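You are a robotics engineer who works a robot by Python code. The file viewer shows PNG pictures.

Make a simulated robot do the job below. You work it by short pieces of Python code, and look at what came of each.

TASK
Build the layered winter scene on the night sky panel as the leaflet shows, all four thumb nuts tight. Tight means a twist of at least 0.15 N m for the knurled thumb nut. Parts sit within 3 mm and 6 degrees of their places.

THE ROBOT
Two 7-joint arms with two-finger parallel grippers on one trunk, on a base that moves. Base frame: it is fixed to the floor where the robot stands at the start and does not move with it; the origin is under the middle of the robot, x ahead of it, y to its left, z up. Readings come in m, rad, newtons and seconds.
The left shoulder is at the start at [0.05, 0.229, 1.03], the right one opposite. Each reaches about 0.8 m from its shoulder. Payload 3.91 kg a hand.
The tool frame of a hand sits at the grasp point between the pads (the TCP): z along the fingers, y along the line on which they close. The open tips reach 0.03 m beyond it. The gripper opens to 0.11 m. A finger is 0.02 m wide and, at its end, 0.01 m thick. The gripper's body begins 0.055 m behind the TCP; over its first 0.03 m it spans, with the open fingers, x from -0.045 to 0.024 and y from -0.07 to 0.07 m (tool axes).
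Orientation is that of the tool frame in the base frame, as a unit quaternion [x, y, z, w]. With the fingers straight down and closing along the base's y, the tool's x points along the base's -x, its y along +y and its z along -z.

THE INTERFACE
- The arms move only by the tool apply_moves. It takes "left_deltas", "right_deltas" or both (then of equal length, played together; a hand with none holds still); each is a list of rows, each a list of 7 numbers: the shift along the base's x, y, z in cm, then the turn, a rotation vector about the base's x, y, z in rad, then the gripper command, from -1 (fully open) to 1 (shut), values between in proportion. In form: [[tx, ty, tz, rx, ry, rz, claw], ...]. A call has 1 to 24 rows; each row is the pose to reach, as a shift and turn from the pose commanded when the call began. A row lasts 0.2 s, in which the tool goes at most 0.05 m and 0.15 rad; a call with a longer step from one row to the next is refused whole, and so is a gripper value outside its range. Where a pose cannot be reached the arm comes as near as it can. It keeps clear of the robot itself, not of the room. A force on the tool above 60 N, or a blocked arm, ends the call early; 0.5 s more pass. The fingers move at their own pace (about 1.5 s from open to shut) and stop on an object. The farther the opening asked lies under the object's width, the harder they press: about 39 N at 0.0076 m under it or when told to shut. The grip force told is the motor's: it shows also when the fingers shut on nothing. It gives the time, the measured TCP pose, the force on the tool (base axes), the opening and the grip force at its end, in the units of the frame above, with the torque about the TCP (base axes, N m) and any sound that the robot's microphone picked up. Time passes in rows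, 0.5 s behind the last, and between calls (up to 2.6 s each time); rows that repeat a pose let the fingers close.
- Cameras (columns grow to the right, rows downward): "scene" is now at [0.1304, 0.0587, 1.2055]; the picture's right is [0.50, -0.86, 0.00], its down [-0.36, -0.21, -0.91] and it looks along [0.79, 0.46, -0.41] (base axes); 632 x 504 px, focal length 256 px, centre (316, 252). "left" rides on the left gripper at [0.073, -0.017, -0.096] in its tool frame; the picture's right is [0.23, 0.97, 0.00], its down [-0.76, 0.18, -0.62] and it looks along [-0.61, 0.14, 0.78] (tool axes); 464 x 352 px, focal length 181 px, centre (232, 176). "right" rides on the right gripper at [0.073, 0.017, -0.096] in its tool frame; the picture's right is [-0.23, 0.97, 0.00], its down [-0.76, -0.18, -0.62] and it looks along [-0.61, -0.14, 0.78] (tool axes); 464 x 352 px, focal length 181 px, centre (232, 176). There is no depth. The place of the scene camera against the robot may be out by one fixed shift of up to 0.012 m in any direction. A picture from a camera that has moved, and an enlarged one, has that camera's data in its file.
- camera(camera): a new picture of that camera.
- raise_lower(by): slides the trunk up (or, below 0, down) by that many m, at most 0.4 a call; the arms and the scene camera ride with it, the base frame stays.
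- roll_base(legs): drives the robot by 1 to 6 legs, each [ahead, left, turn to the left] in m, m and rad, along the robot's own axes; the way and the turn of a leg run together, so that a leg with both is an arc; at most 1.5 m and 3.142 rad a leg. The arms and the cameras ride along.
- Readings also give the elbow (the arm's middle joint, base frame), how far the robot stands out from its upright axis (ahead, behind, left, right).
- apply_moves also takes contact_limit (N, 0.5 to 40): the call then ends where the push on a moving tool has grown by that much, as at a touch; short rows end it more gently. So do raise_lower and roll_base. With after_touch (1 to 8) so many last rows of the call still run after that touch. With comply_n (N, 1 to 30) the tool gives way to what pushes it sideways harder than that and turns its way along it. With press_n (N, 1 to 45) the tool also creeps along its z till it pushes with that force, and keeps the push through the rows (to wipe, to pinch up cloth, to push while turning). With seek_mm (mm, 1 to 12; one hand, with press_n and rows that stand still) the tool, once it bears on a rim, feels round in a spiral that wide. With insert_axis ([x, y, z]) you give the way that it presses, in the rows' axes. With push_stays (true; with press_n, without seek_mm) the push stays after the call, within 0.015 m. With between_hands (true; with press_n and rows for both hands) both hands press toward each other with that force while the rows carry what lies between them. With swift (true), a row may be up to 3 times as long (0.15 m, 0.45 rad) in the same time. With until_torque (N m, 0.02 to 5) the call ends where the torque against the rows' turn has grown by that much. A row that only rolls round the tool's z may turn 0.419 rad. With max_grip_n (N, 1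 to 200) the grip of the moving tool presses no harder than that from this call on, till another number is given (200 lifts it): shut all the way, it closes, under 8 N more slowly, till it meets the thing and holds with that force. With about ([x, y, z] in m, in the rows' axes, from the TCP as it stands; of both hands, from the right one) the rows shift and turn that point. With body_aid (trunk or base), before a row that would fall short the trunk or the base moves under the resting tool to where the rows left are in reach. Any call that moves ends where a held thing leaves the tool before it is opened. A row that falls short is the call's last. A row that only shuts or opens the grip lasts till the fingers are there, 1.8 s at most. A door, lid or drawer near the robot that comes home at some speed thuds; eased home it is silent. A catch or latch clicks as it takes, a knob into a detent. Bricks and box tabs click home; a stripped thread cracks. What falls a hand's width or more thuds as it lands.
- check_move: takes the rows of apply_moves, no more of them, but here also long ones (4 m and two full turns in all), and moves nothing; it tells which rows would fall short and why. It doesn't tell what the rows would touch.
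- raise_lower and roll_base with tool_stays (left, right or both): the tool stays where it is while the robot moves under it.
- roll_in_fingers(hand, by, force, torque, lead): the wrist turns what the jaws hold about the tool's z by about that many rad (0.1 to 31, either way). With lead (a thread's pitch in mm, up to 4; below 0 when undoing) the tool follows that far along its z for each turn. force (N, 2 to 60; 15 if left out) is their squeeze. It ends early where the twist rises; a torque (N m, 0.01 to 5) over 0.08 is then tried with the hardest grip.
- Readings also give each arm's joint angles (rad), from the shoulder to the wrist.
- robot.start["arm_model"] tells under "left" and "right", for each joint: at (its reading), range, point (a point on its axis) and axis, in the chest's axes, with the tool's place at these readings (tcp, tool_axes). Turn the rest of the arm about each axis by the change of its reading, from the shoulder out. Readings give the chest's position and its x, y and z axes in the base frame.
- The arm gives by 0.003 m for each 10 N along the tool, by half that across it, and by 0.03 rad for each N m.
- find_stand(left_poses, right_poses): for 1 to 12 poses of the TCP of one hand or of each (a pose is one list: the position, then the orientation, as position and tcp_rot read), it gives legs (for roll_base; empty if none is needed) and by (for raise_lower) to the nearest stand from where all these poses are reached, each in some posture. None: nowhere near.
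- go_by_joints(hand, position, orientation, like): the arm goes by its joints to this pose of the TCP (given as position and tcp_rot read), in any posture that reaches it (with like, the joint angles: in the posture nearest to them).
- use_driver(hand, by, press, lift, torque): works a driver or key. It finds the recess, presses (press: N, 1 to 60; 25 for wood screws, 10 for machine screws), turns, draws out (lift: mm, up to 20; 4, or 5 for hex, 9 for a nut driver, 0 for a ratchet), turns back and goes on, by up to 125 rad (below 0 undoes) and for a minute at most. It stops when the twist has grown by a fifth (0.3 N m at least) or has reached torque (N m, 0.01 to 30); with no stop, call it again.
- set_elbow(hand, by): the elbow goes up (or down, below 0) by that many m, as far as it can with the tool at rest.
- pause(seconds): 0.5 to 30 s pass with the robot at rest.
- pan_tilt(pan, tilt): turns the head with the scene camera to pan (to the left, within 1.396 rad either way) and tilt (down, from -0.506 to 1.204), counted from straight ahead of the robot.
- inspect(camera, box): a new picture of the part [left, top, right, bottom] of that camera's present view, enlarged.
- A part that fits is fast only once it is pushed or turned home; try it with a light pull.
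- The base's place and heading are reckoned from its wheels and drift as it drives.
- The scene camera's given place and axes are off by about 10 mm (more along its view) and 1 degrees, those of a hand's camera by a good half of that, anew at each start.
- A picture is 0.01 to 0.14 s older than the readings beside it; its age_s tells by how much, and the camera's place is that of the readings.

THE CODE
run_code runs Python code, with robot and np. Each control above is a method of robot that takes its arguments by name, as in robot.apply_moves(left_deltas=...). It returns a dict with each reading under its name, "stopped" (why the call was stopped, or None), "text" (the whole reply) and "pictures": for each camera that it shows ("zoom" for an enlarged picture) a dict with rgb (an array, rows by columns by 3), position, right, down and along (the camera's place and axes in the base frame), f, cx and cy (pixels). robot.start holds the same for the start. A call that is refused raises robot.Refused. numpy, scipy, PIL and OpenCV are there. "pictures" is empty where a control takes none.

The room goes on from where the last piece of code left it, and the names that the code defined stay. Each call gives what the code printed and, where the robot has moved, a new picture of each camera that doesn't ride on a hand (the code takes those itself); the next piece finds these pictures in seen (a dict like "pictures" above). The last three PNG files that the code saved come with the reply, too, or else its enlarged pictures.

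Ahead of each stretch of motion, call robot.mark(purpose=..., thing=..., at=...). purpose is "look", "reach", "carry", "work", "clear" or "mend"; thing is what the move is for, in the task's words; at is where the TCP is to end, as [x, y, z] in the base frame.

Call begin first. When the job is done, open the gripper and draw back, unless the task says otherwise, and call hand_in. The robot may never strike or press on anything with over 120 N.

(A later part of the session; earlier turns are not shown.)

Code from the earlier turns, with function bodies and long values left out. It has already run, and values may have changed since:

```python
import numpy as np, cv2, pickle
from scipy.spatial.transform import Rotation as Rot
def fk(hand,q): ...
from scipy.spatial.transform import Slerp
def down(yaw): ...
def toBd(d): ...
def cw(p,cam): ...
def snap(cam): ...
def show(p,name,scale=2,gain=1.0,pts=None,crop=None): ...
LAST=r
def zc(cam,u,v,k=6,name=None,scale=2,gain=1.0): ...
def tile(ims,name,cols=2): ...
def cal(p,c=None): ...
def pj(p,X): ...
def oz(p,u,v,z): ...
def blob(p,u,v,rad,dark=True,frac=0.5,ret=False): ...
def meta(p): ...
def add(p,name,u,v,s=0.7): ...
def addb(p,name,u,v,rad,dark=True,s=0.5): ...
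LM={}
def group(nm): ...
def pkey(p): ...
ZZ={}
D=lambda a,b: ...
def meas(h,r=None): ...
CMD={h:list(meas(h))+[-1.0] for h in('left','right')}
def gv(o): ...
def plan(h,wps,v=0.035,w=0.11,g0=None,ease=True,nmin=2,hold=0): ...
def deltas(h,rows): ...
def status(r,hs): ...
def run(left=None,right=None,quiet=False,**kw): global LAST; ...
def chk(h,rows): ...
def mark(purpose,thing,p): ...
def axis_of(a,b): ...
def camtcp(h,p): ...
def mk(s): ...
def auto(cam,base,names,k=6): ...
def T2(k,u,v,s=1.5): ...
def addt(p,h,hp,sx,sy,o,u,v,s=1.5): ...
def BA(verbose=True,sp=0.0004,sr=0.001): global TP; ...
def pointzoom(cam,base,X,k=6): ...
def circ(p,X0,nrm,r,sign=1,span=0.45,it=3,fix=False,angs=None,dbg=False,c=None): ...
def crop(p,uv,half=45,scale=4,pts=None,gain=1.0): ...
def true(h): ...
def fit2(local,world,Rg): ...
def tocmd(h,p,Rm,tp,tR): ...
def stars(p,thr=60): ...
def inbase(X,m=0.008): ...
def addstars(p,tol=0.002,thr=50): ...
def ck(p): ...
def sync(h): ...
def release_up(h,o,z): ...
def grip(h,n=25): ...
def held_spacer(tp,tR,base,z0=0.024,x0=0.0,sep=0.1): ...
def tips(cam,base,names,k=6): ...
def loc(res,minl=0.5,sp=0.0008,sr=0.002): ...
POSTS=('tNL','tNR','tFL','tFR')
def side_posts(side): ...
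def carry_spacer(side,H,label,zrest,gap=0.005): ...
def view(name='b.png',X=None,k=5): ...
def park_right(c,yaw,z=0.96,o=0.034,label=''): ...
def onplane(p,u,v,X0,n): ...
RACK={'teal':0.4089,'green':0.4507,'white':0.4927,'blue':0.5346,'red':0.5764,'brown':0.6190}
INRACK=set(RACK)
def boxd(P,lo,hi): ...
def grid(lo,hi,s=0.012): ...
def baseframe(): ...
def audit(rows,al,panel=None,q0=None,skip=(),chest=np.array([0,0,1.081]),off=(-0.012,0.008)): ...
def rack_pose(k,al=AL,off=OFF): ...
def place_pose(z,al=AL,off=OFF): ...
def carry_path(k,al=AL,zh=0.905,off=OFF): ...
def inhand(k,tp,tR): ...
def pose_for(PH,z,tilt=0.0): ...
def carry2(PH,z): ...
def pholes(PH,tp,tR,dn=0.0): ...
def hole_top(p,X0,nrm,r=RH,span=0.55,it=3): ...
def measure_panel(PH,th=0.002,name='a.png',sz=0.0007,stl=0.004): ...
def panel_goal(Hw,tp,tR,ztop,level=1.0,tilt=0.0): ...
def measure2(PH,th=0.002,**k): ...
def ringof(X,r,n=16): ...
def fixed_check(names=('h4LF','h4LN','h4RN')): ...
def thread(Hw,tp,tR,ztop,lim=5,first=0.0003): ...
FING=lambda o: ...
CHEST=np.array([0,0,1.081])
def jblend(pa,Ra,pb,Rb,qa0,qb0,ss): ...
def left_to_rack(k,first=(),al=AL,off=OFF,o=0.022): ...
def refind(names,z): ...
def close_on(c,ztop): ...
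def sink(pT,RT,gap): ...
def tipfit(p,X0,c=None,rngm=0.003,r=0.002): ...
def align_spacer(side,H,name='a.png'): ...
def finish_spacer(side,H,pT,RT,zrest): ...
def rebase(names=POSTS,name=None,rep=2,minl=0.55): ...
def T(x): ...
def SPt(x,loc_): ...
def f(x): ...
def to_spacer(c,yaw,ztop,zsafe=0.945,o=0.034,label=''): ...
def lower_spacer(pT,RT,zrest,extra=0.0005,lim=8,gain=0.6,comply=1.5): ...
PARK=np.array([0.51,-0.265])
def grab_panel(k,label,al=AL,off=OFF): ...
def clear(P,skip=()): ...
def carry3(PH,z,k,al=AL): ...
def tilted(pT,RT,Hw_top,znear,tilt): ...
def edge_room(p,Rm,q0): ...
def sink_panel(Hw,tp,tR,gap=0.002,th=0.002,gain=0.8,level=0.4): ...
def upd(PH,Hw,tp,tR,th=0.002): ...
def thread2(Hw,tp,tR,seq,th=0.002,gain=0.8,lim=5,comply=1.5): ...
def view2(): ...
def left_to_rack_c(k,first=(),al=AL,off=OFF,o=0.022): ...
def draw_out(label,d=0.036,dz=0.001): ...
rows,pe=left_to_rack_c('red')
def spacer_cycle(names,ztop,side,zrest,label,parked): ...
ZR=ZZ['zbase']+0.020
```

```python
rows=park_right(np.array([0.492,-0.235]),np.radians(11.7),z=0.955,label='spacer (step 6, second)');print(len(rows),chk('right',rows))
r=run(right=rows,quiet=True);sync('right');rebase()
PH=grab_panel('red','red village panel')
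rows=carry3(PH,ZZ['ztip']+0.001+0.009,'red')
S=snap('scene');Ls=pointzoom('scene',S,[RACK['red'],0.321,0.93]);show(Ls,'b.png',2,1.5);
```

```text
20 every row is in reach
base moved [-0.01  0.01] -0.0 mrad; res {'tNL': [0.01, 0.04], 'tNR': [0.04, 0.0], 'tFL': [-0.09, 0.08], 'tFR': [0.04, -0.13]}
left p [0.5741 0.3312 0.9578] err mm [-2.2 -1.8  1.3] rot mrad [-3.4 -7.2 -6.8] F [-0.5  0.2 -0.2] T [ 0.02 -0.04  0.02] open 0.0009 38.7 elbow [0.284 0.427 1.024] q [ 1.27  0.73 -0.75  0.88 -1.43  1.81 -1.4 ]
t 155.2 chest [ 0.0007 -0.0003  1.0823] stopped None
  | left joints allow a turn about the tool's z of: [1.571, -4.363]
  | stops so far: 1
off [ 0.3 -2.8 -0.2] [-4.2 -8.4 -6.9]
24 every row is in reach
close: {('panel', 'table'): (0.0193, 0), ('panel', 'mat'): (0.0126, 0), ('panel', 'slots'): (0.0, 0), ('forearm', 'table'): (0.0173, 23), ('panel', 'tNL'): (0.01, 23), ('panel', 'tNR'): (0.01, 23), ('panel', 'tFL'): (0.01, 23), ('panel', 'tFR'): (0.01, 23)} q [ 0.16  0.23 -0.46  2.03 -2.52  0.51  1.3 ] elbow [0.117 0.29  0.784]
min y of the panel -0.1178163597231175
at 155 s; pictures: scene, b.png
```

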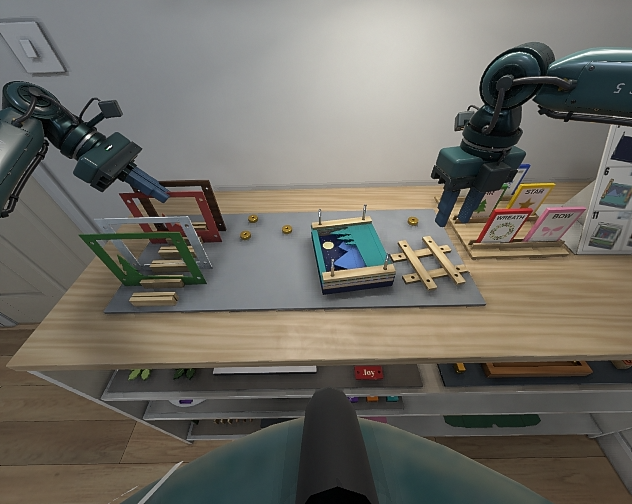

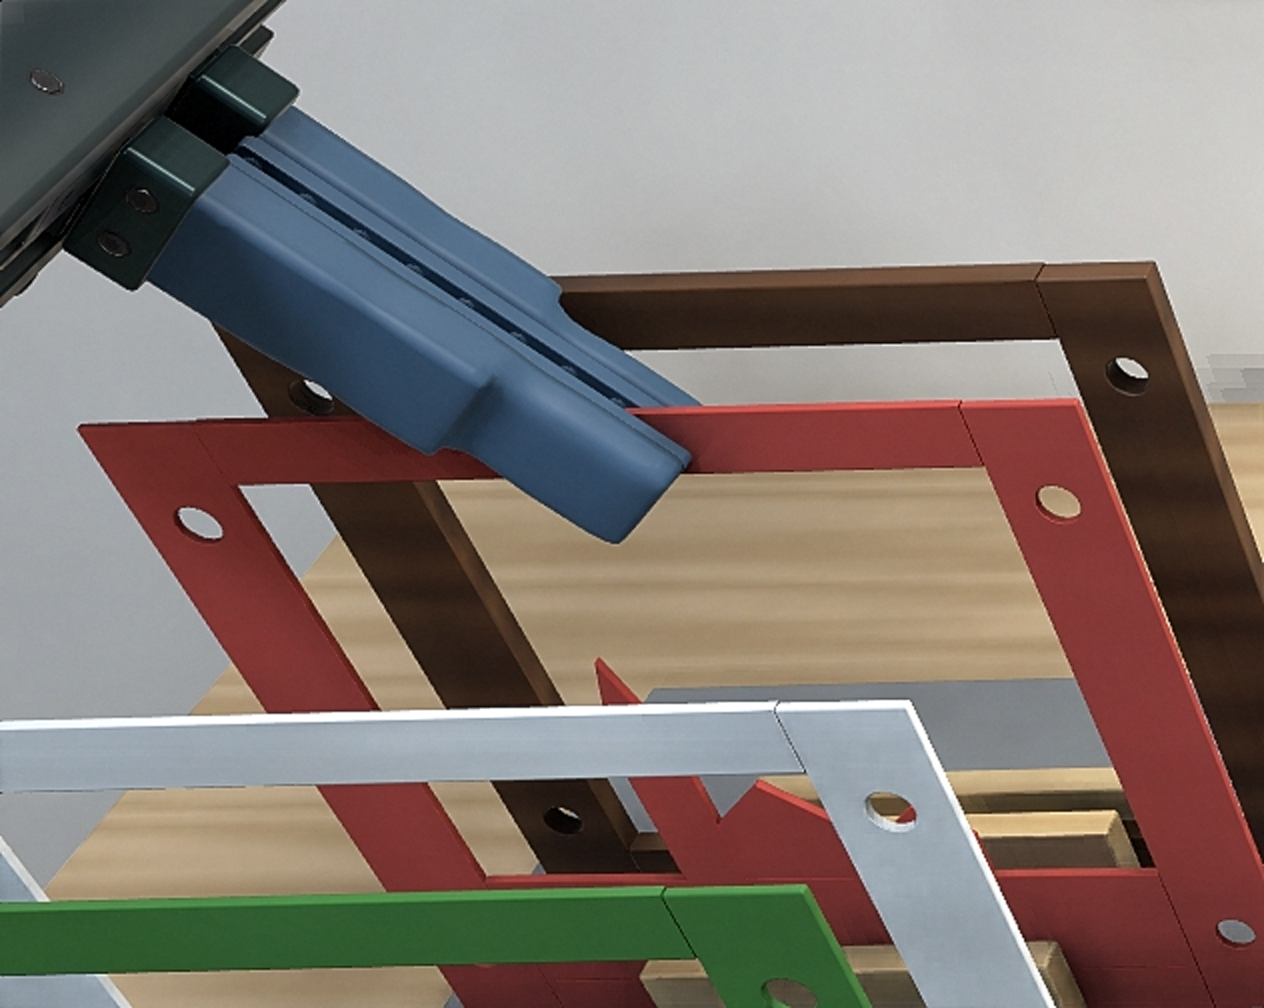

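```python
def track(rows,q,sub=2):
    pp,RR=CMD['left'][0],CMD['left'][1];mx=0
    for p,Rm,g in rows:
        sl=Slerp([0,1],Rot.from_matrix([RR,Rm]));q0=q.copy()
        for s in np.linspace(0,1,sub+1)[1:]:
            pt=pp+(p-pp)*s;Rt=sl(s).as_matrix()
            for it in range(3):
                a,Ra,pts,axs=fk('left',q);e=np.concatenate([pt-(a+CHEST),Rot.from_matrix(Rt@Ra.T).as_rotvec()*0.3])
                J=np.vstack([np.cross(axs,a-pts).T,0.3*axs.T]);q=q+J.T@np.linalg.solve(J@J.T+1e-5*np.eye(6),e)
        pp,RR=p,Rm;mx=max(mx,np.abs(q-q0).max())
    return q,mx
def carry4(PH,z,tw,z1,z2):
    pg,Rg,_=CMD['left'];pp,Rp=pose_for(PH,z);sl=Slerp([0,1],Rot.from_matrix([Rg,Rp]));S_=lambda s:sl(s).as_matrix()
    Z=lambda a:Rot.from_euler('z',a).as_matrix()
    return [(pg+[0,0,0.028],Rg,1),(pg+[0,-0.03,0.052],Rg,1),(np.array([pg[0],0.155,1.04]),Rg,1),(np.array([0.6*pg[0]+0.4*pp[0],0.085,z1]),Z(tw*0.8)@S_(0.35),1),(np.array([0.1*pg[0]+0.9*pp[0],0.025,z2]),Z(tw)@S_(0.8),1),(np.array([pp[0],pp[1],0.95]),Rp,1),(pp,Rp,1)]
q0=np.array(LAST['left_joint angles']);zh=ZZ['ztip']+0.010
for tw in(-0.3,-0.15,0,0.15,0.3):
    for z1,z2 in((1.055,1.015),(1.09,1.06)):
        rw=plan('left',carry4(PH,zh,tw,z1,z2),v=0.048,w=0.147);q,mx=track(rw,q0)
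        print(tw,z1,len(rw),q.round(2),round(mx,2),(fk('left',q)[2][3]+CHEST).round(3))
```

```text
-0.3 1.055 23 [ 0.21  0.32 -0.54  2.03 -2.63  0.45  1.49] 0.4 [0.13  0.315 0.793]
-0.3 1.09 23 [ 0.23  0.34 -0.56  2.03 -2.66  0.44  1.54] 0.38 [0.133 0.322 0.796]
-0.15 1.055 23 [ 0.2   0.3  -0.53  2.03 -2.61  0.46  1.46] 0.3 [0.128 0.312 0.792]
-0.15 1.09 23 [ 0.22  0.33 -0.56  2.03 -2.66  0.44  1.53] 0.3 [0.133 0.321 0.796]
0 1.055 23 [ 0.2   0.29 -0.52  2.03 -2.6   0.46  1.44] 0.27 [0.126 0.309 0.791]
0 1.09 23 [ 0.23  0.33 -0.56  2.03 -2.66  0.44  1.53] 0.27 [0.133 0.321 0.796]
0.15 1.055 23 [ 0.2   0.29 -0.52  2.03 -2.6   0.46  1.44] 0.25 [0.126 0.309 0.791]
0.15 1.09 23 [ 0.23  0.34 -0.56  2.03 -2.67  0.44  1.55] 0.26 [0.134 0.322 0.797]
0.3 1.055 23 [ 0.21  0.31 -0.53  2.03 -2.62  0.45  1.47] 0.24 [0.129 0.314 0.793]
0.3 1.09 23 [ 0.24  0.36 -0.58  2.03 -2.7   0.42  1.6 ] 0.25 [0.137 0.328 0.799]
at 155 s; pictures: none, as the robot has not moved
```

```python
def bring_panel(k,label,rows,PH,th=0.002):
    mark('carry',label,pose_for(PH,0.876)[0])
    r=run(left=rows);INRACK.discard(k);assert not r['stopped']
    Hw,tp,tR=measure2(PH,th)
    off=max(np.linalg.norm((Hw[n]-LM[n])[:2]) for n in POSTS);gap=min(Hw[n][2] for n in POSTS)-th-ZZ['ztip']
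    assert off<0.008 and gap>0.002
    if off>0.0012:
        PH=upd(PH,Hw,tp,tR,th);sink_panel(Hw,tp,tR,th=th,gain=0.85);Hw,tp,tR=measure2(PH,th)
    return PH,Hw,tp,tR
PH,Hw,tp,tR=bring_panel('red','red village panel',rows,PH)
pT,RT=panel_goal(Hw,tp,tR,ZZ['ztip'],level=0.0);q=np.array(LAST['left_joint angles'])
for zn,tl in [(0.889,0),(0.883,0.03),(0.878,0.06),(0.873,0.08)]:
    q,a,b,el=edge_room(*tilted(pT,RT,ZZ['ztip'],zn,tl),q);print(zn,tl,'forearm axis to bench',a,'body to mat',b+0.014,el)
```

```text
left p [0.4878 0.0182 0.9079] err mm [-2.7  1.2  1.1] rot mrad [-3.4  2.2 -7.2] F [ 0.  -1.4  0.4] T [-0.01  0.    0.01] open 0.0009 39.0 elbow [0.126 0.309 0.789] q [ 0.19  0.3  -0.52  2.04 -2.58  0.47  1.42]
t 160.4 chest [ 0.0009 -0.0003  1.0822] stopped None
  | left joints allow a turn about the tool's z of: [4.712, -1.047]
  | stops so far: 1
inl [1.0, 1.0, 0.99, 1.0] r [3.7, 3.74, 3.71, 3.7]
free [-1.19  0.    0.21 -0.23  0.24 -0.78] res 0.05 | prior [-1.19  0.    0.21 -0.23  0.24 -0.78] res 0.05
  tNL [-1.33 -0.12 12.21]  free [-1.33 -0.12 12.21]
  tNR [-2.04 -0.21 12.65]  free [-2.04 -0.21 12.66]
  tFL [-1.19 -1.18 11.73]  free [-1.19 -1.18 11.73]
  tFR [-1.9  -1.28 12.17]  free [-1.9  -1.28 12.17]
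inl [1.0, 1.0, 0.97, 0.99] r [3.72, 3.71, 3.7, 3.66]
free [ 0.9  -1.79 -0.76  2.27 -1.2  -1.27] res 0.01 | prior [ 0.89 -1.79 -0.75  2.26 -1.17 -1.28] res 0.01
  tNL [-0.91  0.12  3.26]  free [-0.9   0.12  3.25]
  tNR [-0.8   0.14  3.59]  free [-0.79  0.14  3.58]
  tFL [-0.93  0.28  2.92]  free [-0.92  0.28  2.91]
  tFR [-0.83  0.29  3.25]  free [-0.81  0.29  3.24]
0.889 0 forearm axis to bench 0.057 body to mat 0.0223 [0.116 0.306 0.787]
0.883 0.03 forearm axis to bench 0.0565 body to mat 0.0184 [0.116 0.306 0.787]
0.878 0.06 forearm axis to bench 0.0566 body to mat 0.0151 [0.116 0.306 0.787]
0.873 0.08 forearm axis to bench 0.0557 body to mat 0.011300000000000001 [0.116 0.307 0.788]
at 161 s; pictures: scene, a.png
```

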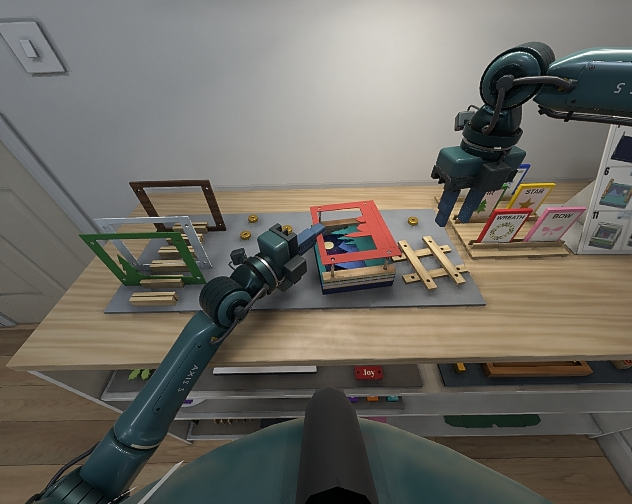

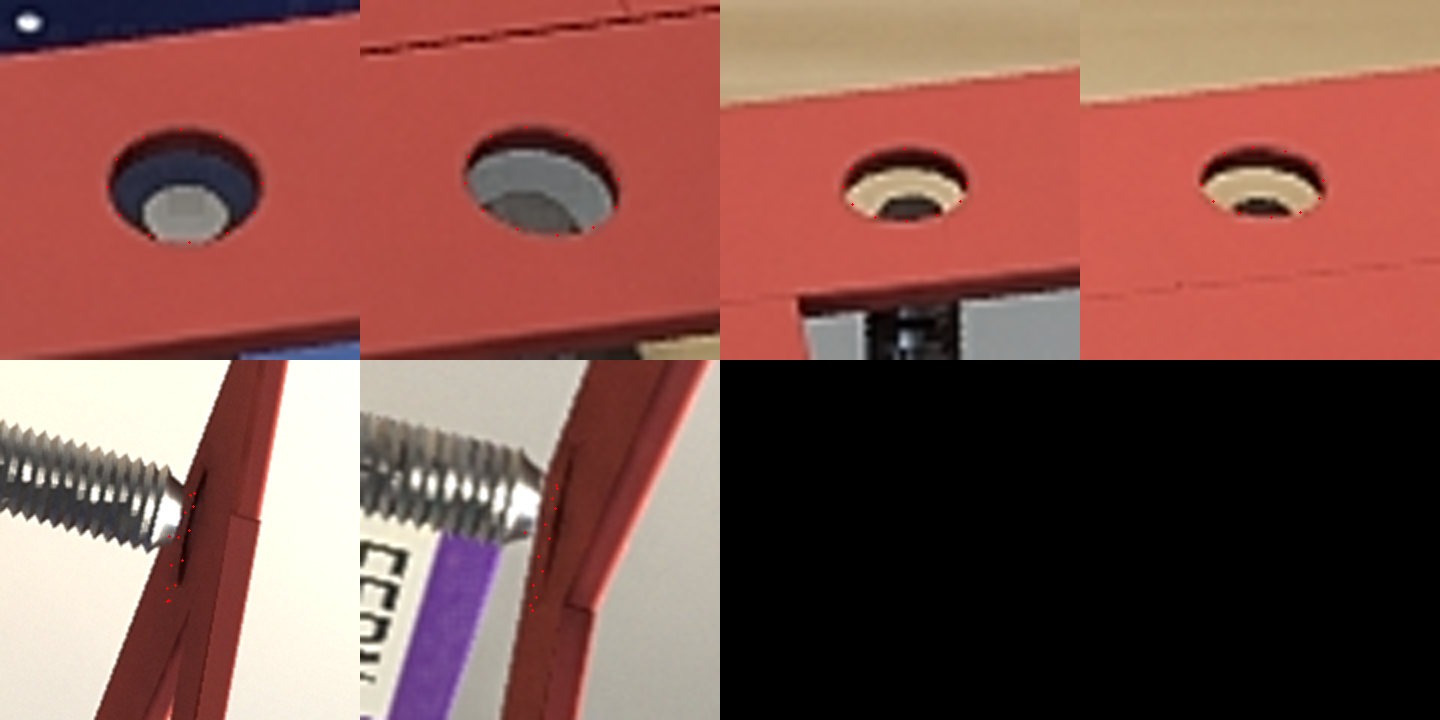

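```python
r=thread2(Hw,tp,tR,[(0.891,0),(0.888,0.01),(0.885,0.025),(0.882,0.04),(0.879,0.055),(0.876,0.068),(0.8725,0.08)])
view2()
```

```text
left p [0.4881 0.018  0.8725] err mm [-2.4 -0.6 -1.7] rot mrad [ 2.1 -1.5  0.1] F [-1.1  0.  -1.2] T [0.   0.01 0.02] open 0.0009 38.9 elbow [0.119 0.305 0.788] q [ 0.15  0.28 -0.51  1.99 -2.57  0.47  1.3 ]
t 163.8 chest [ 0.0007 -0.0003  1.0822] stopped None
  | left joints allow a turn about the tool's z of: [4.712, -0.873]
  | stops so far: 1
left to go [ 1.2 -0.2  0.3] rot [ 3.2 -2.   1. ]
at 164 s; pictures: scene, b.png, a.png
```

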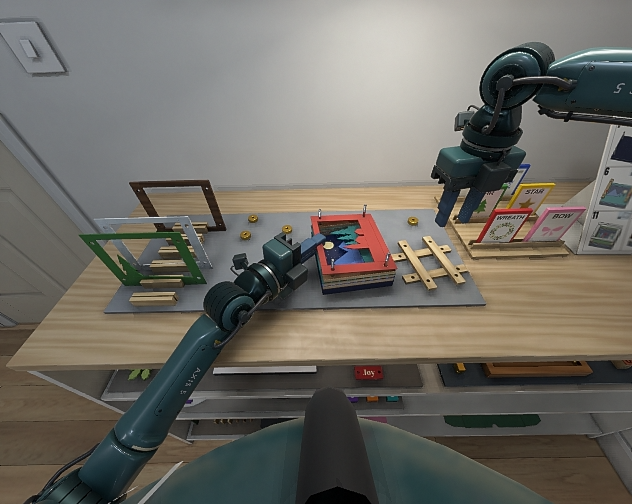

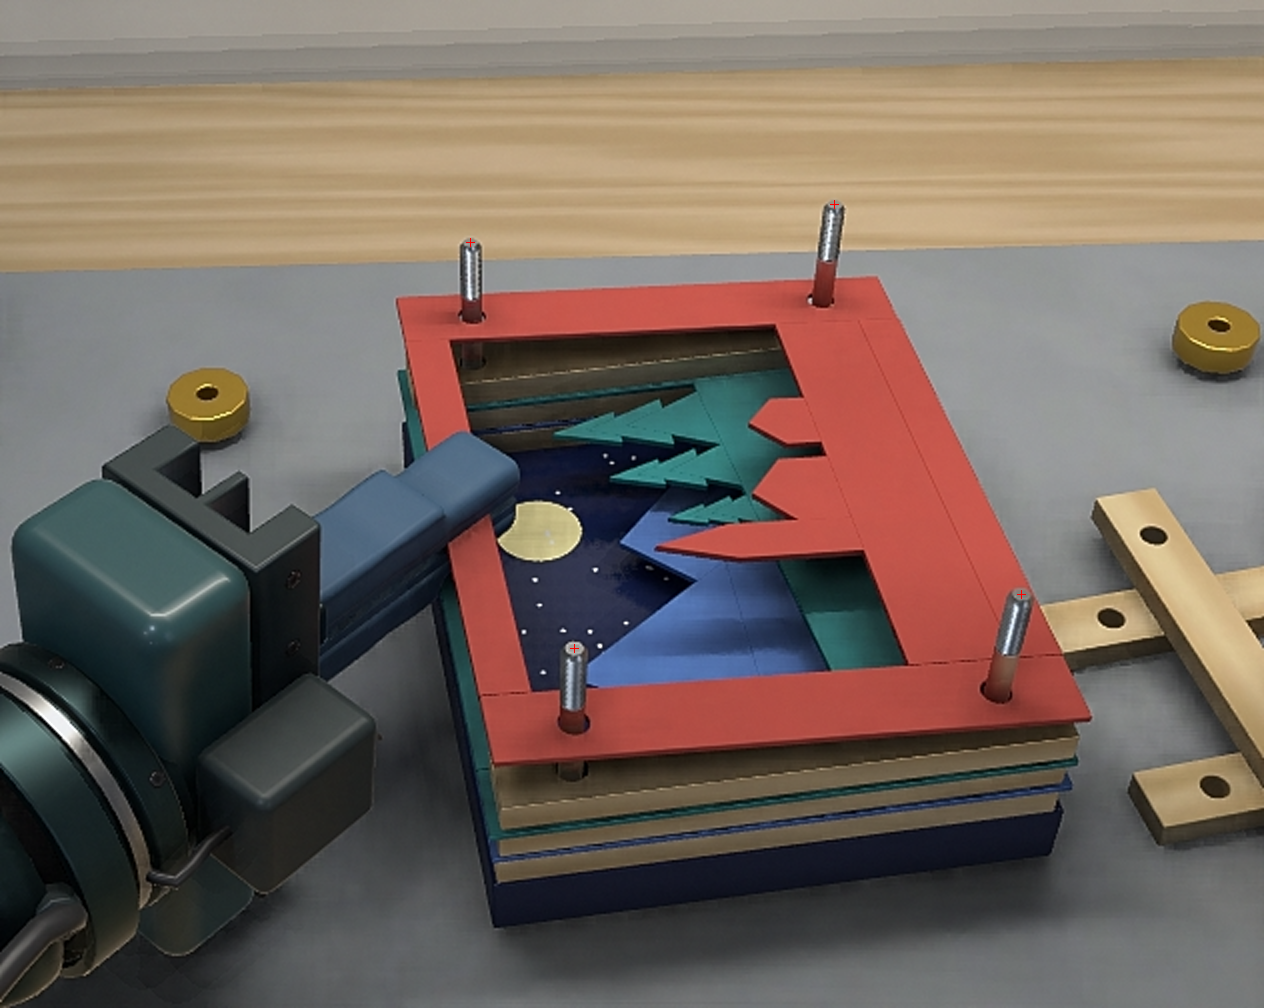

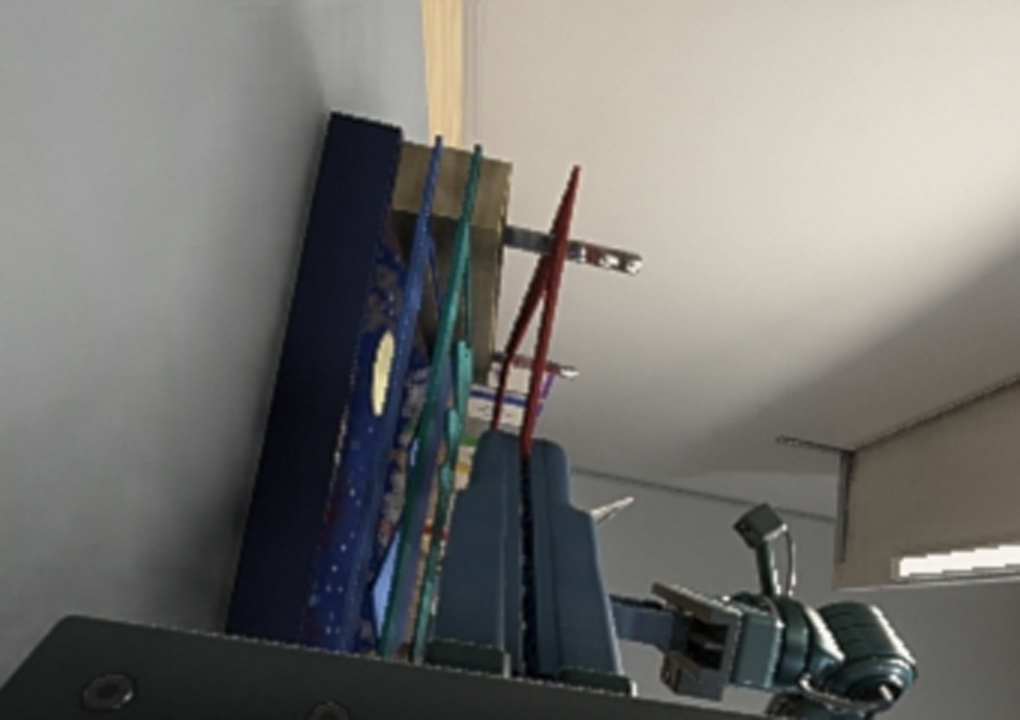

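```python
def let_go(label,o,d=0.036):
    p_,R_,g_=CMD['left'];pe=p_-d*R_[:,2];pe[2]=max(pe[2],p_[2]+0.001);mark('clear',label,pe)
    return run(left=[(p_,R_,gv(o))]*3+plan('left',[(pe,R_,gv(o))],v=0.012,ease=False),quiet=True)
r=let_go('red village panel',0.016);sync('left');view2()
rows,pe=left_to_rack_c('green')
```

```text
close: {} q [ 0.88  1.   -0.31  1.53 -1.29  1.91 -1.06] elbow [0.195 0.487 0.985]
rows 23 finger clearance 0.0216 every row is in reach
at 166 s; pictures: scene, b.png, a.png
```

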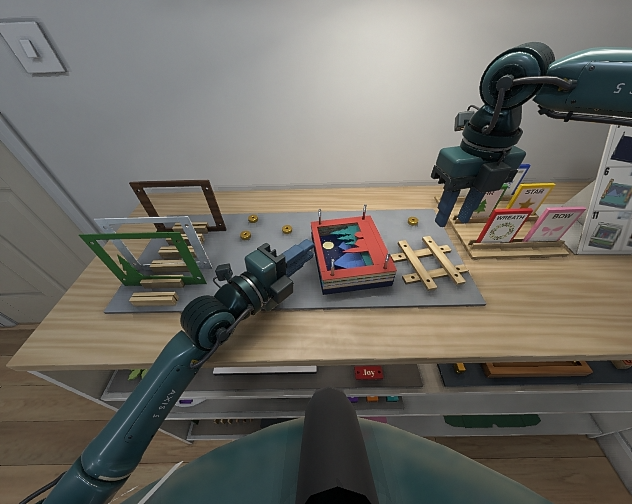

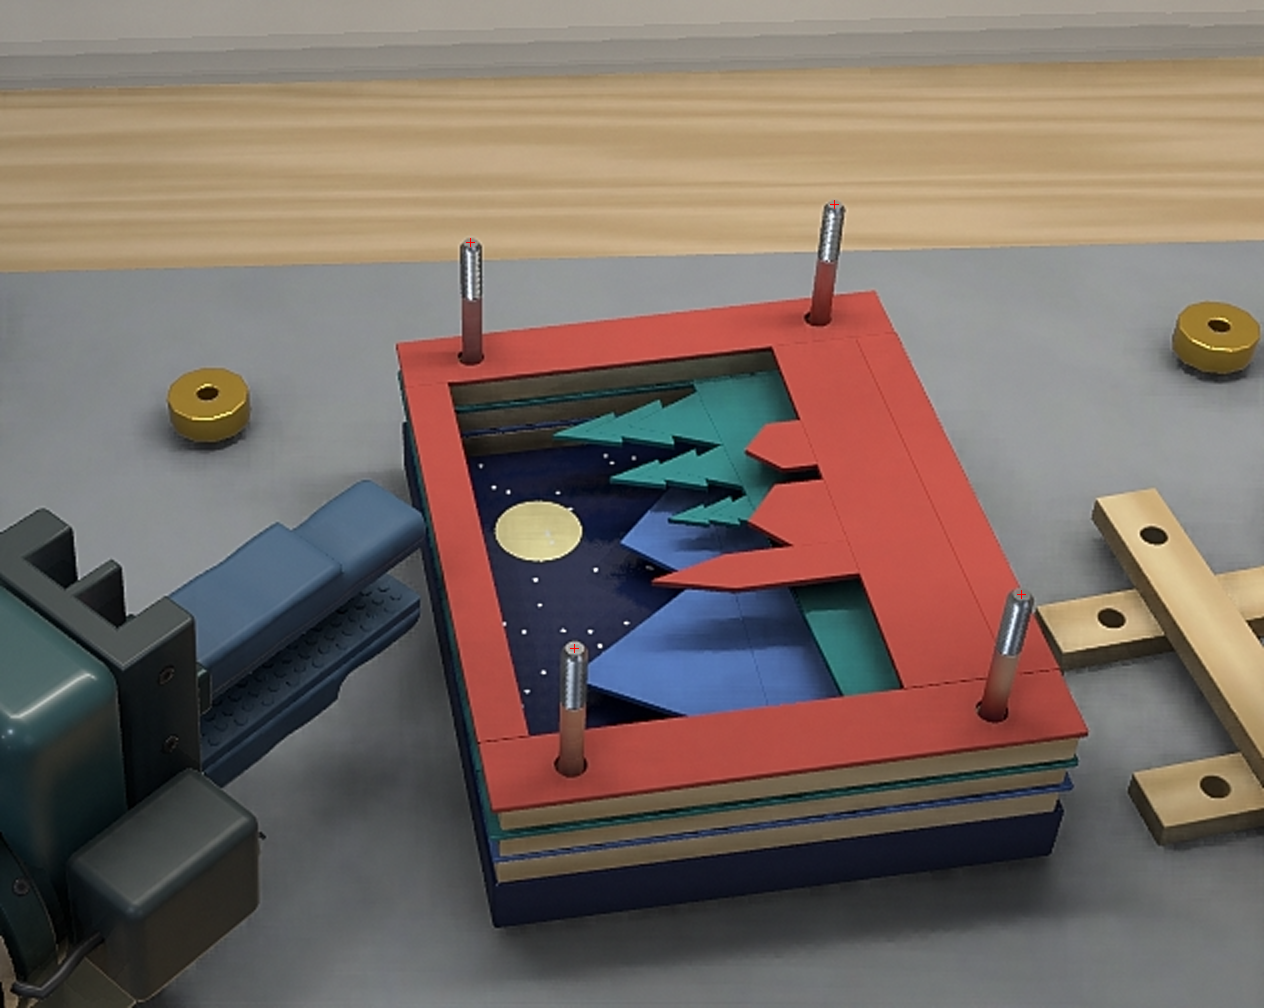

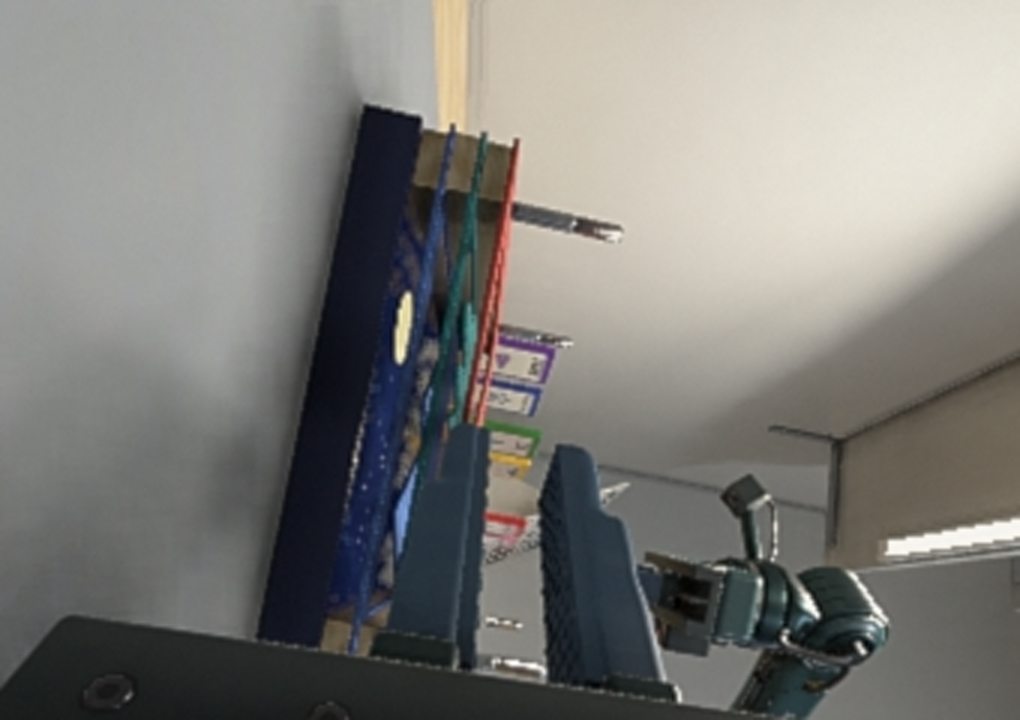

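```python
mark('reach','green fir panel',pe);r=run(left=rows);sync('left')
ZR=ZZ['zbase']+0.030
r,H,pT,RT=spacer_cycle(['h2LF','h2LN'],ZZ['zh2'],'far',ZR,'spacer (step 8, first)',True)
```

```text
left p [0.4508 0.3402 0.9998] err mm [ 0.2 -0.8  1.3] rot mrad [-2.5 -0.2  4.2] F [-0.4 -0.2  0.6] T [ 0.02 -0.02 -0.05] open 0.0222 0.1 elbow [0.185 0.497 1.005] q [ 0.95  1.09 -0.47  1.54 -1.2   1.82 -1.09]
t 170.8 chest [ 0.0007 -0.0003  1.082 ] stopped None
  | left joints allow a turn about the tool's z of: [1.92, -4.189]
  | stops so far: 1
h2LF [-0.1 -0.1  0. ] 0.94 3.66
h2LN [-0.  -0.1  0. ] 1.0 3.68
spacer in tool [-0.8  0.2 25.1]
opening 0.0171 22.5
holes in tool [[49.2, 0.2, 24.0], [-50.8, -0.1, 24.0]] [1.0, 0.92] [np.float64(3.63), np.float64(3.64)]
base moved [ 0.03 -0.01] 0.1 mrad; res {'tNL': [0.02, 0.04], 'tNR': [0.03, -0.02], 'tFL': [-0.04, -0.0], 'tFR': [-0.01, -0.02]}
tFL read [-1.7  2.5 13.8] scene [-2.8  1.5 12.8] both [-2.9  1.5 12.9] 0.92
tFR read [-2.1  2.4 13.9] scene [-2.9  1.5 13.3] both [-3.   1.5 13.4] 0.94
hand tips ['tNL', 'tNR'] res [-0.4 -0.5  0.1  0.5 -0.8 -0.3  0.7 -0.7]
correction mm [  2.9  -1.6 -13.1] mrad [ 4.8 -1.4  1.5]
tFL read [0.8 1.2 9.6] scene [ 0.3 -0.5  9.1] both [ 0.3 -0.5  9.1] 0.92
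tFR read [0.3 1.1 9.5] scene [ 0.2 -0.5  9.5] both [ 0.1 -0.5  9.5] 0.83
hand tips ['tNL', 'tNR'] res [-0.5 -0.5  0.2  0.6 -0.8 -0.4  0.7 -0.5]
correction mm [-0.2  0.4 -9.3] mrad [ 3.9 -0.3  1.8]
right p [ 0.5839 -0.0474  0.8904] err mm [-0.5 -0.1  0.3] rot mrad [ 2.6  1.3 -2.1] F [ 0.5 -0.1  0.9] T [ 0.05 -0.01  0.01] open 0.0171 22.6 elbow [ 0.361 -0.249  1.104] q [ 1.66  0.12 -1.76  0.93 -1.39  1.48 -0.92]
t 181.7 chest [-0.     -0.0008  1.0812] stopped None
  | right joints allow a turn about the tool's z of: [4.014, -2.094]
  | stops so far: 1
left to go mm -0.7 xy drift [-0.2  0.9] rot [ 6.3  1.8 -3.3]
at 182 s; pictures: scene, a.png, b.png
```

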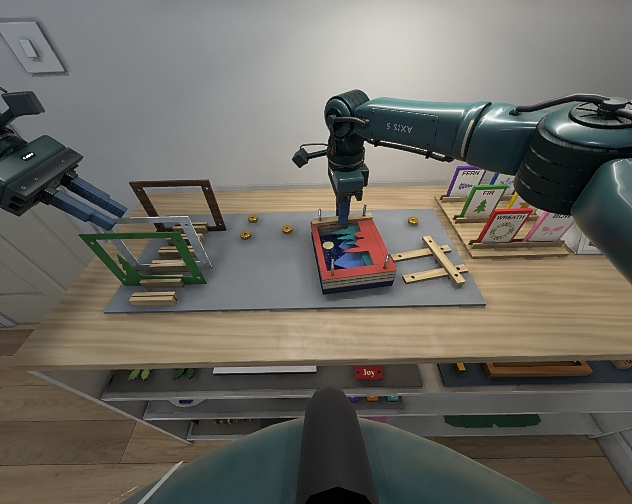

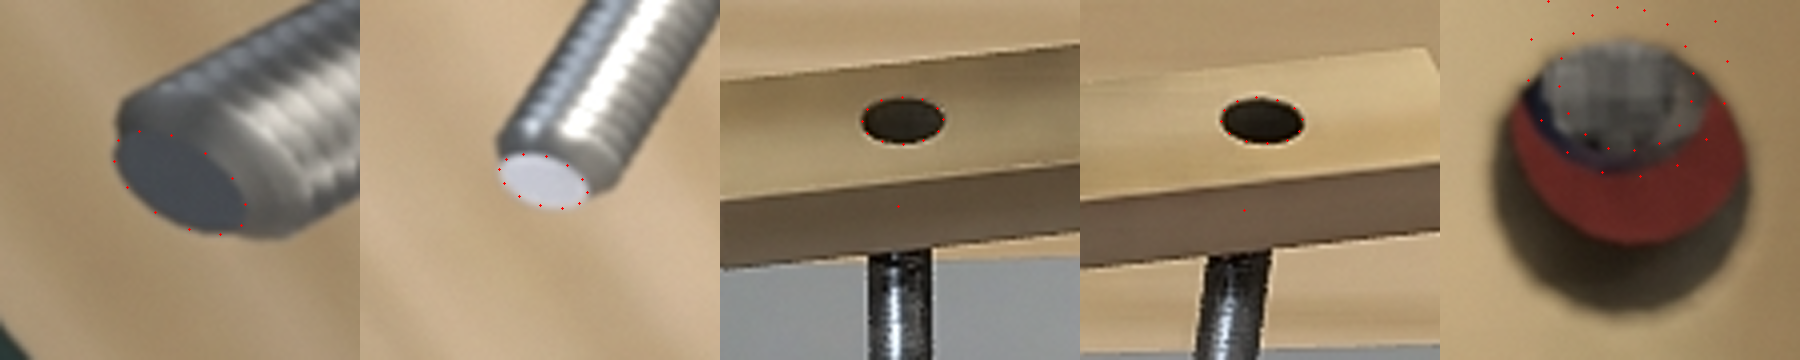

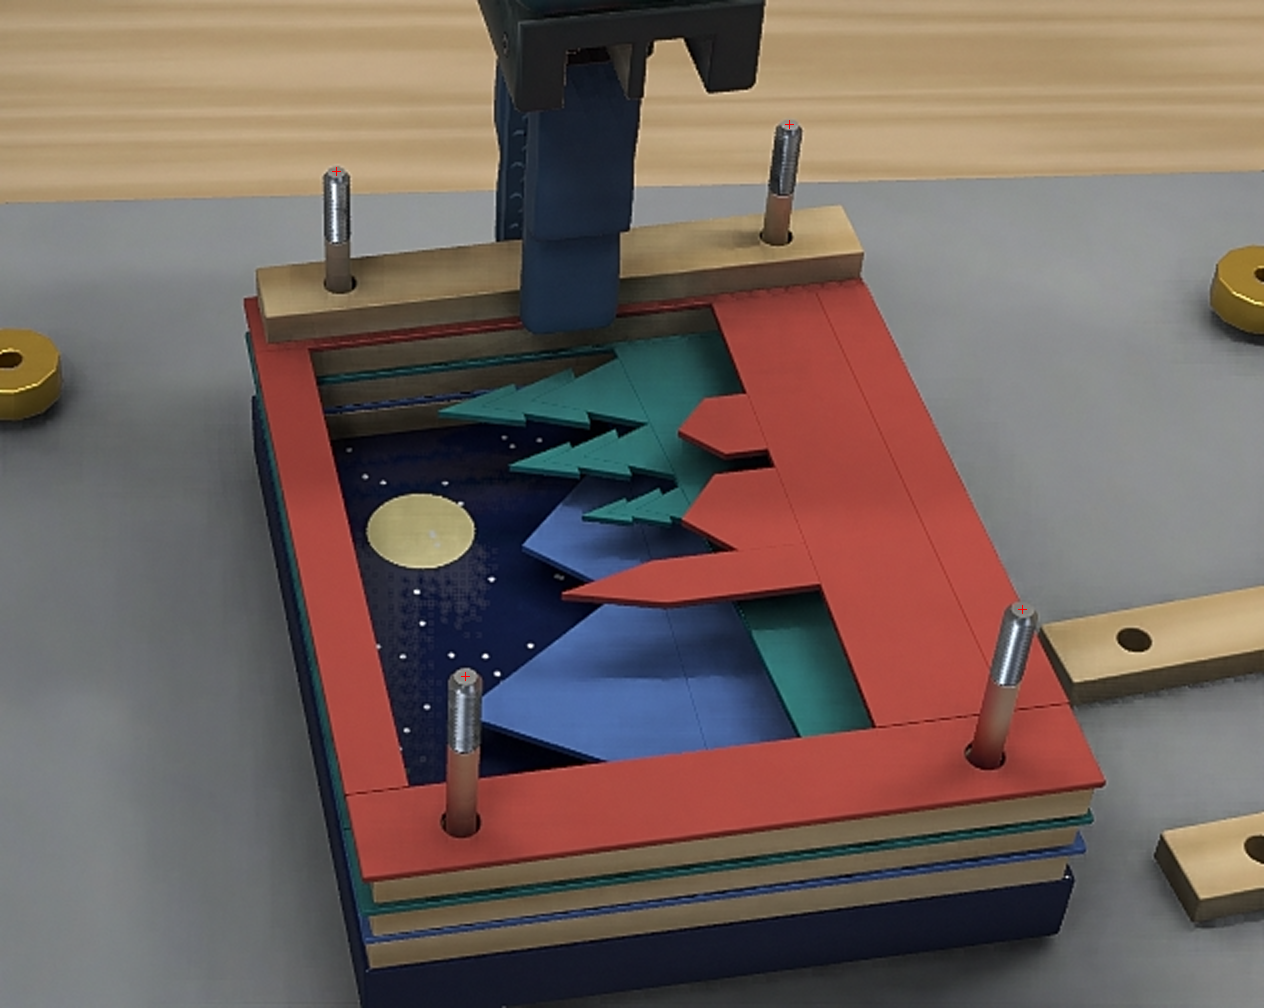

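```python
r,H,pT,RT=spacer_cycle(['h2RF','h2RN'],ZZ['zh2'],'near',ZR,'spacer (step 8, second)',False)
```

```text
h2RF [0.1 0.1 0. ] 0.99 3.66
h2RN [0.1 0.  0. ] 1.0 3.7
20 every row is in reach
spacer in tool [-0.6 -3.2 21.5]
opening 0.0172 22.5
holes in tool [[50.3, 0.2, 24.9], [-49.7, -0.2, 24.9]] [1.0, 1.0] [np.float64(3.65), np.float64(3.62)]
base moved [ 0.04 -0.01] 0.1 mrad; res {'tNL': [-0.02, 0.06], 'tNR': [0.01, -0.0], 'tFL': [-0.08, 0.01], 'tFR': [0.09, -0.07]}
tNL read [-2.2 -0.6 17.5] scene [-1.9 -1.1 17.2] both [-2.  -1.1 17.3] 1.0
tNR read [-2.8 -0.7 17.8] scene [-2.3 -1.1 17.6] both [-2.4 -1.1 17.6] 0.99
hand tips ['tFR'] res [-0.  -0.1 -0.   0.1 -0.1 -0.3]
correction mm [  2.2   1.  -17.5] mrad [3.2 0.4 3.2]
tNL read [0.4 0.5 9.2] scene [0.9 0.6 9. ] both [0.8 0.6 9. ] 1.0
tNR read [0.7 0.5 9.5] scene [1.3 0.7 9.3] both [1.3 0.7 9.3] 1.0
hand tips ['tFR'] res [-0.  -0.  -0.   0.   0.2 -0.2]
correction mm [-1.  -0.7 -9.2] mrad [ 3.   0.9 -4.6]
right p [ 0.4367 -0.0683  0.8912] err mm [0.4 0.1 0.2] rot mrad [ 3.   0.9 -4.8] F [ 0.2 -0.6  0.2] T [ 0.03 -0.01 -0.01] open 0.0172 22.4 elbow [ 0.334 -0.348  1.123] q [ 1.72  0.46 -1.76  1.77 -1.46  1.43 -0.41]
t 195.6 chest [-0.0006  0.0001  1.0823] stopped None
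  | right joints allow a turn about the tool's z of: [3.491, -2.443]
  | stops so far: 1
left to go mm 1.1 xy drift [0.9 0.3] rot [ 2.6  0.6 -6.2]
at 196 s; pictures: scene, a.png, b.png
```

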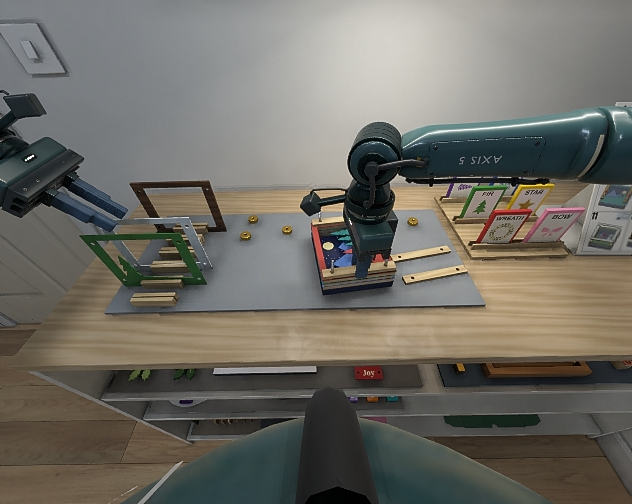

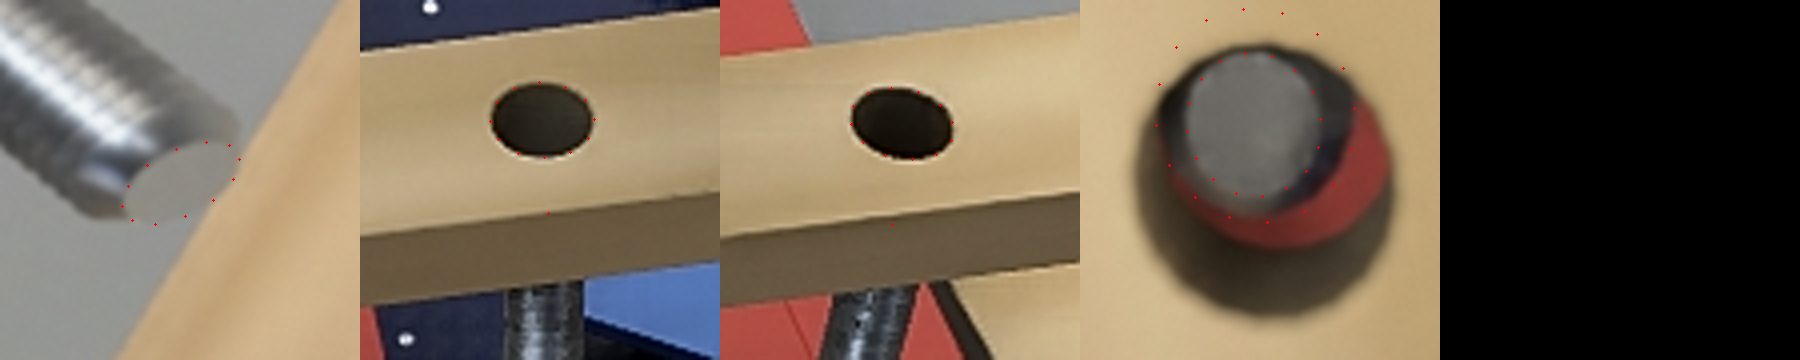

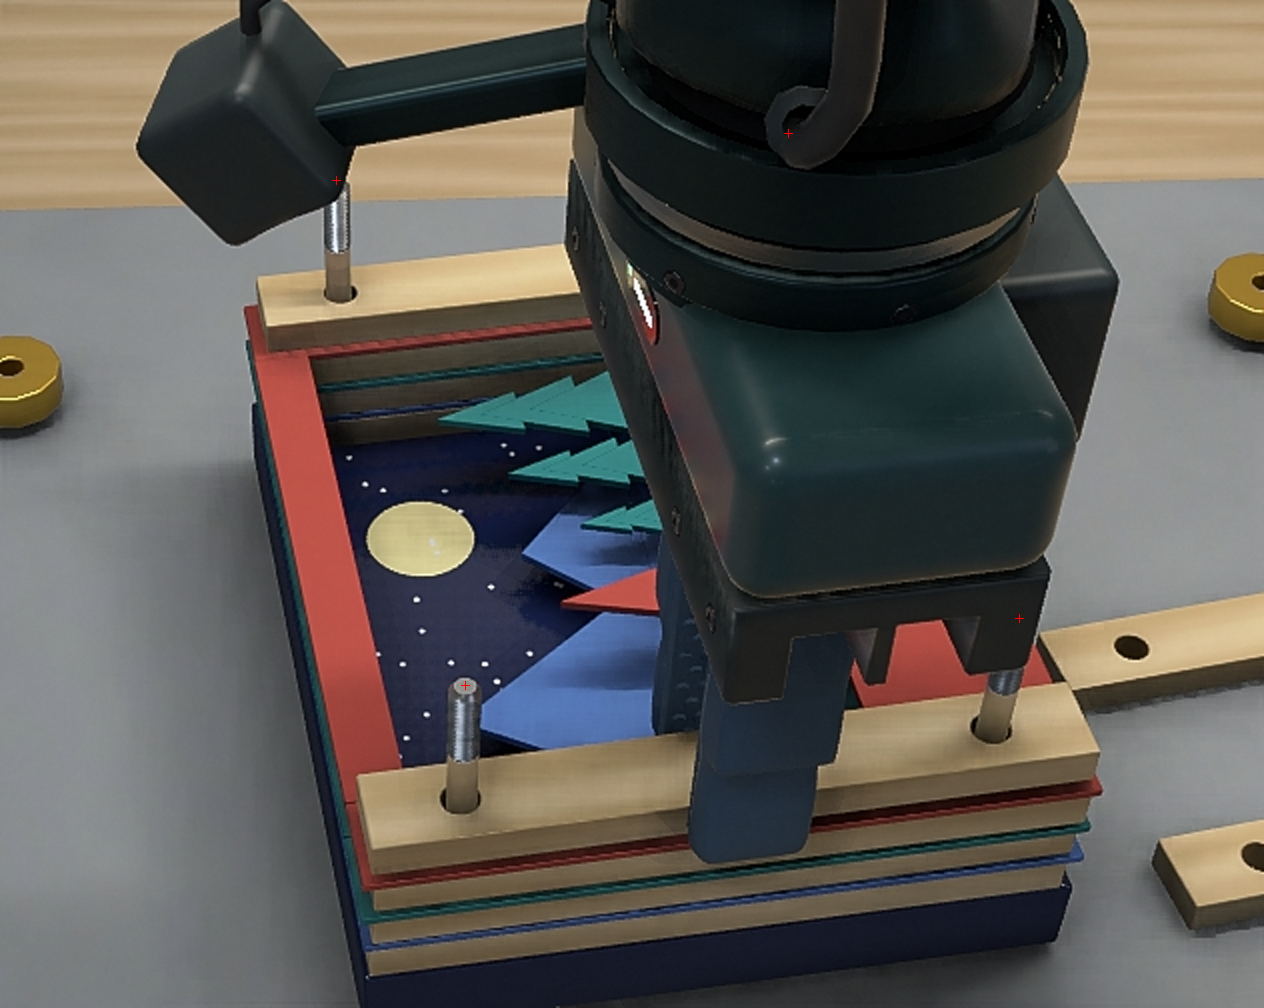

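```python
rows=park_right(PARK,np.radians(101.7),z=0.955,label='spacer (step 8, second)');print(len(rows),chk('right',rows))
r=run(right=rows,quiet=True);sync('right');rebase()
OFF2=(-0.0135,0.0100)
PH=grab_panel('green','green fir panel',off=OFF2)
rows=carry3(PH,ZZ['ztip']+0.001+0.008,'green')
view();
```

```text
12 every row is in reach
base moved [-0.14  0.09] -0.1 mrad; res {'tNL': [0.02, 0.02], 'tNR': [0.02, 0.04], 'tFL': [-0.11, 0.02], 'tFR': [0.07, -0.08]}
left p [0.4474 0.3364 0.9582] err mm [-3.2  1.9 -0.3] rot mrad [ 7.9 -0.2 -2.2] F [-0.1  0.2 -0.4] T [ 0.02 -0.04  0.  ] open 0.0007 39.6 elbow [0.172 0.503 0.993] q [ 0.84  1.1  -0.48  1.57 -1.22  1.73 -1.14]
t 201.1 chest [0.0019 0.0009 1.0793] stopped None
  | left joints allow a turn about the tool's z of: [1.92, -4.189]
  | stops so far: 1
off [ 0.4 -0.4 -0.3] [ 5.4  1.7 -3.1]
24 every row is in reach
close: {('panel', 'mat'): (0.0143, 0), ('panel', 'slots'): (0.0003, 0), ('forearm', 'table'): (0.0178, 23), ('panel', 'tNL'): (0.009, 23), ('panel', 'tNR'): (0.009, 23), ('panel', 'tFL'): (0.009, 23), ('panel', 'tFR'): (0.009, 23)} q [ 0.15  0.23 -0.46  2.04 -2.49  0.51  1.27] elbow [0.113 0.293 0.784]
min y of the panel -0.11774854309648491
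at 201 s; pictures: scene, b.png
```

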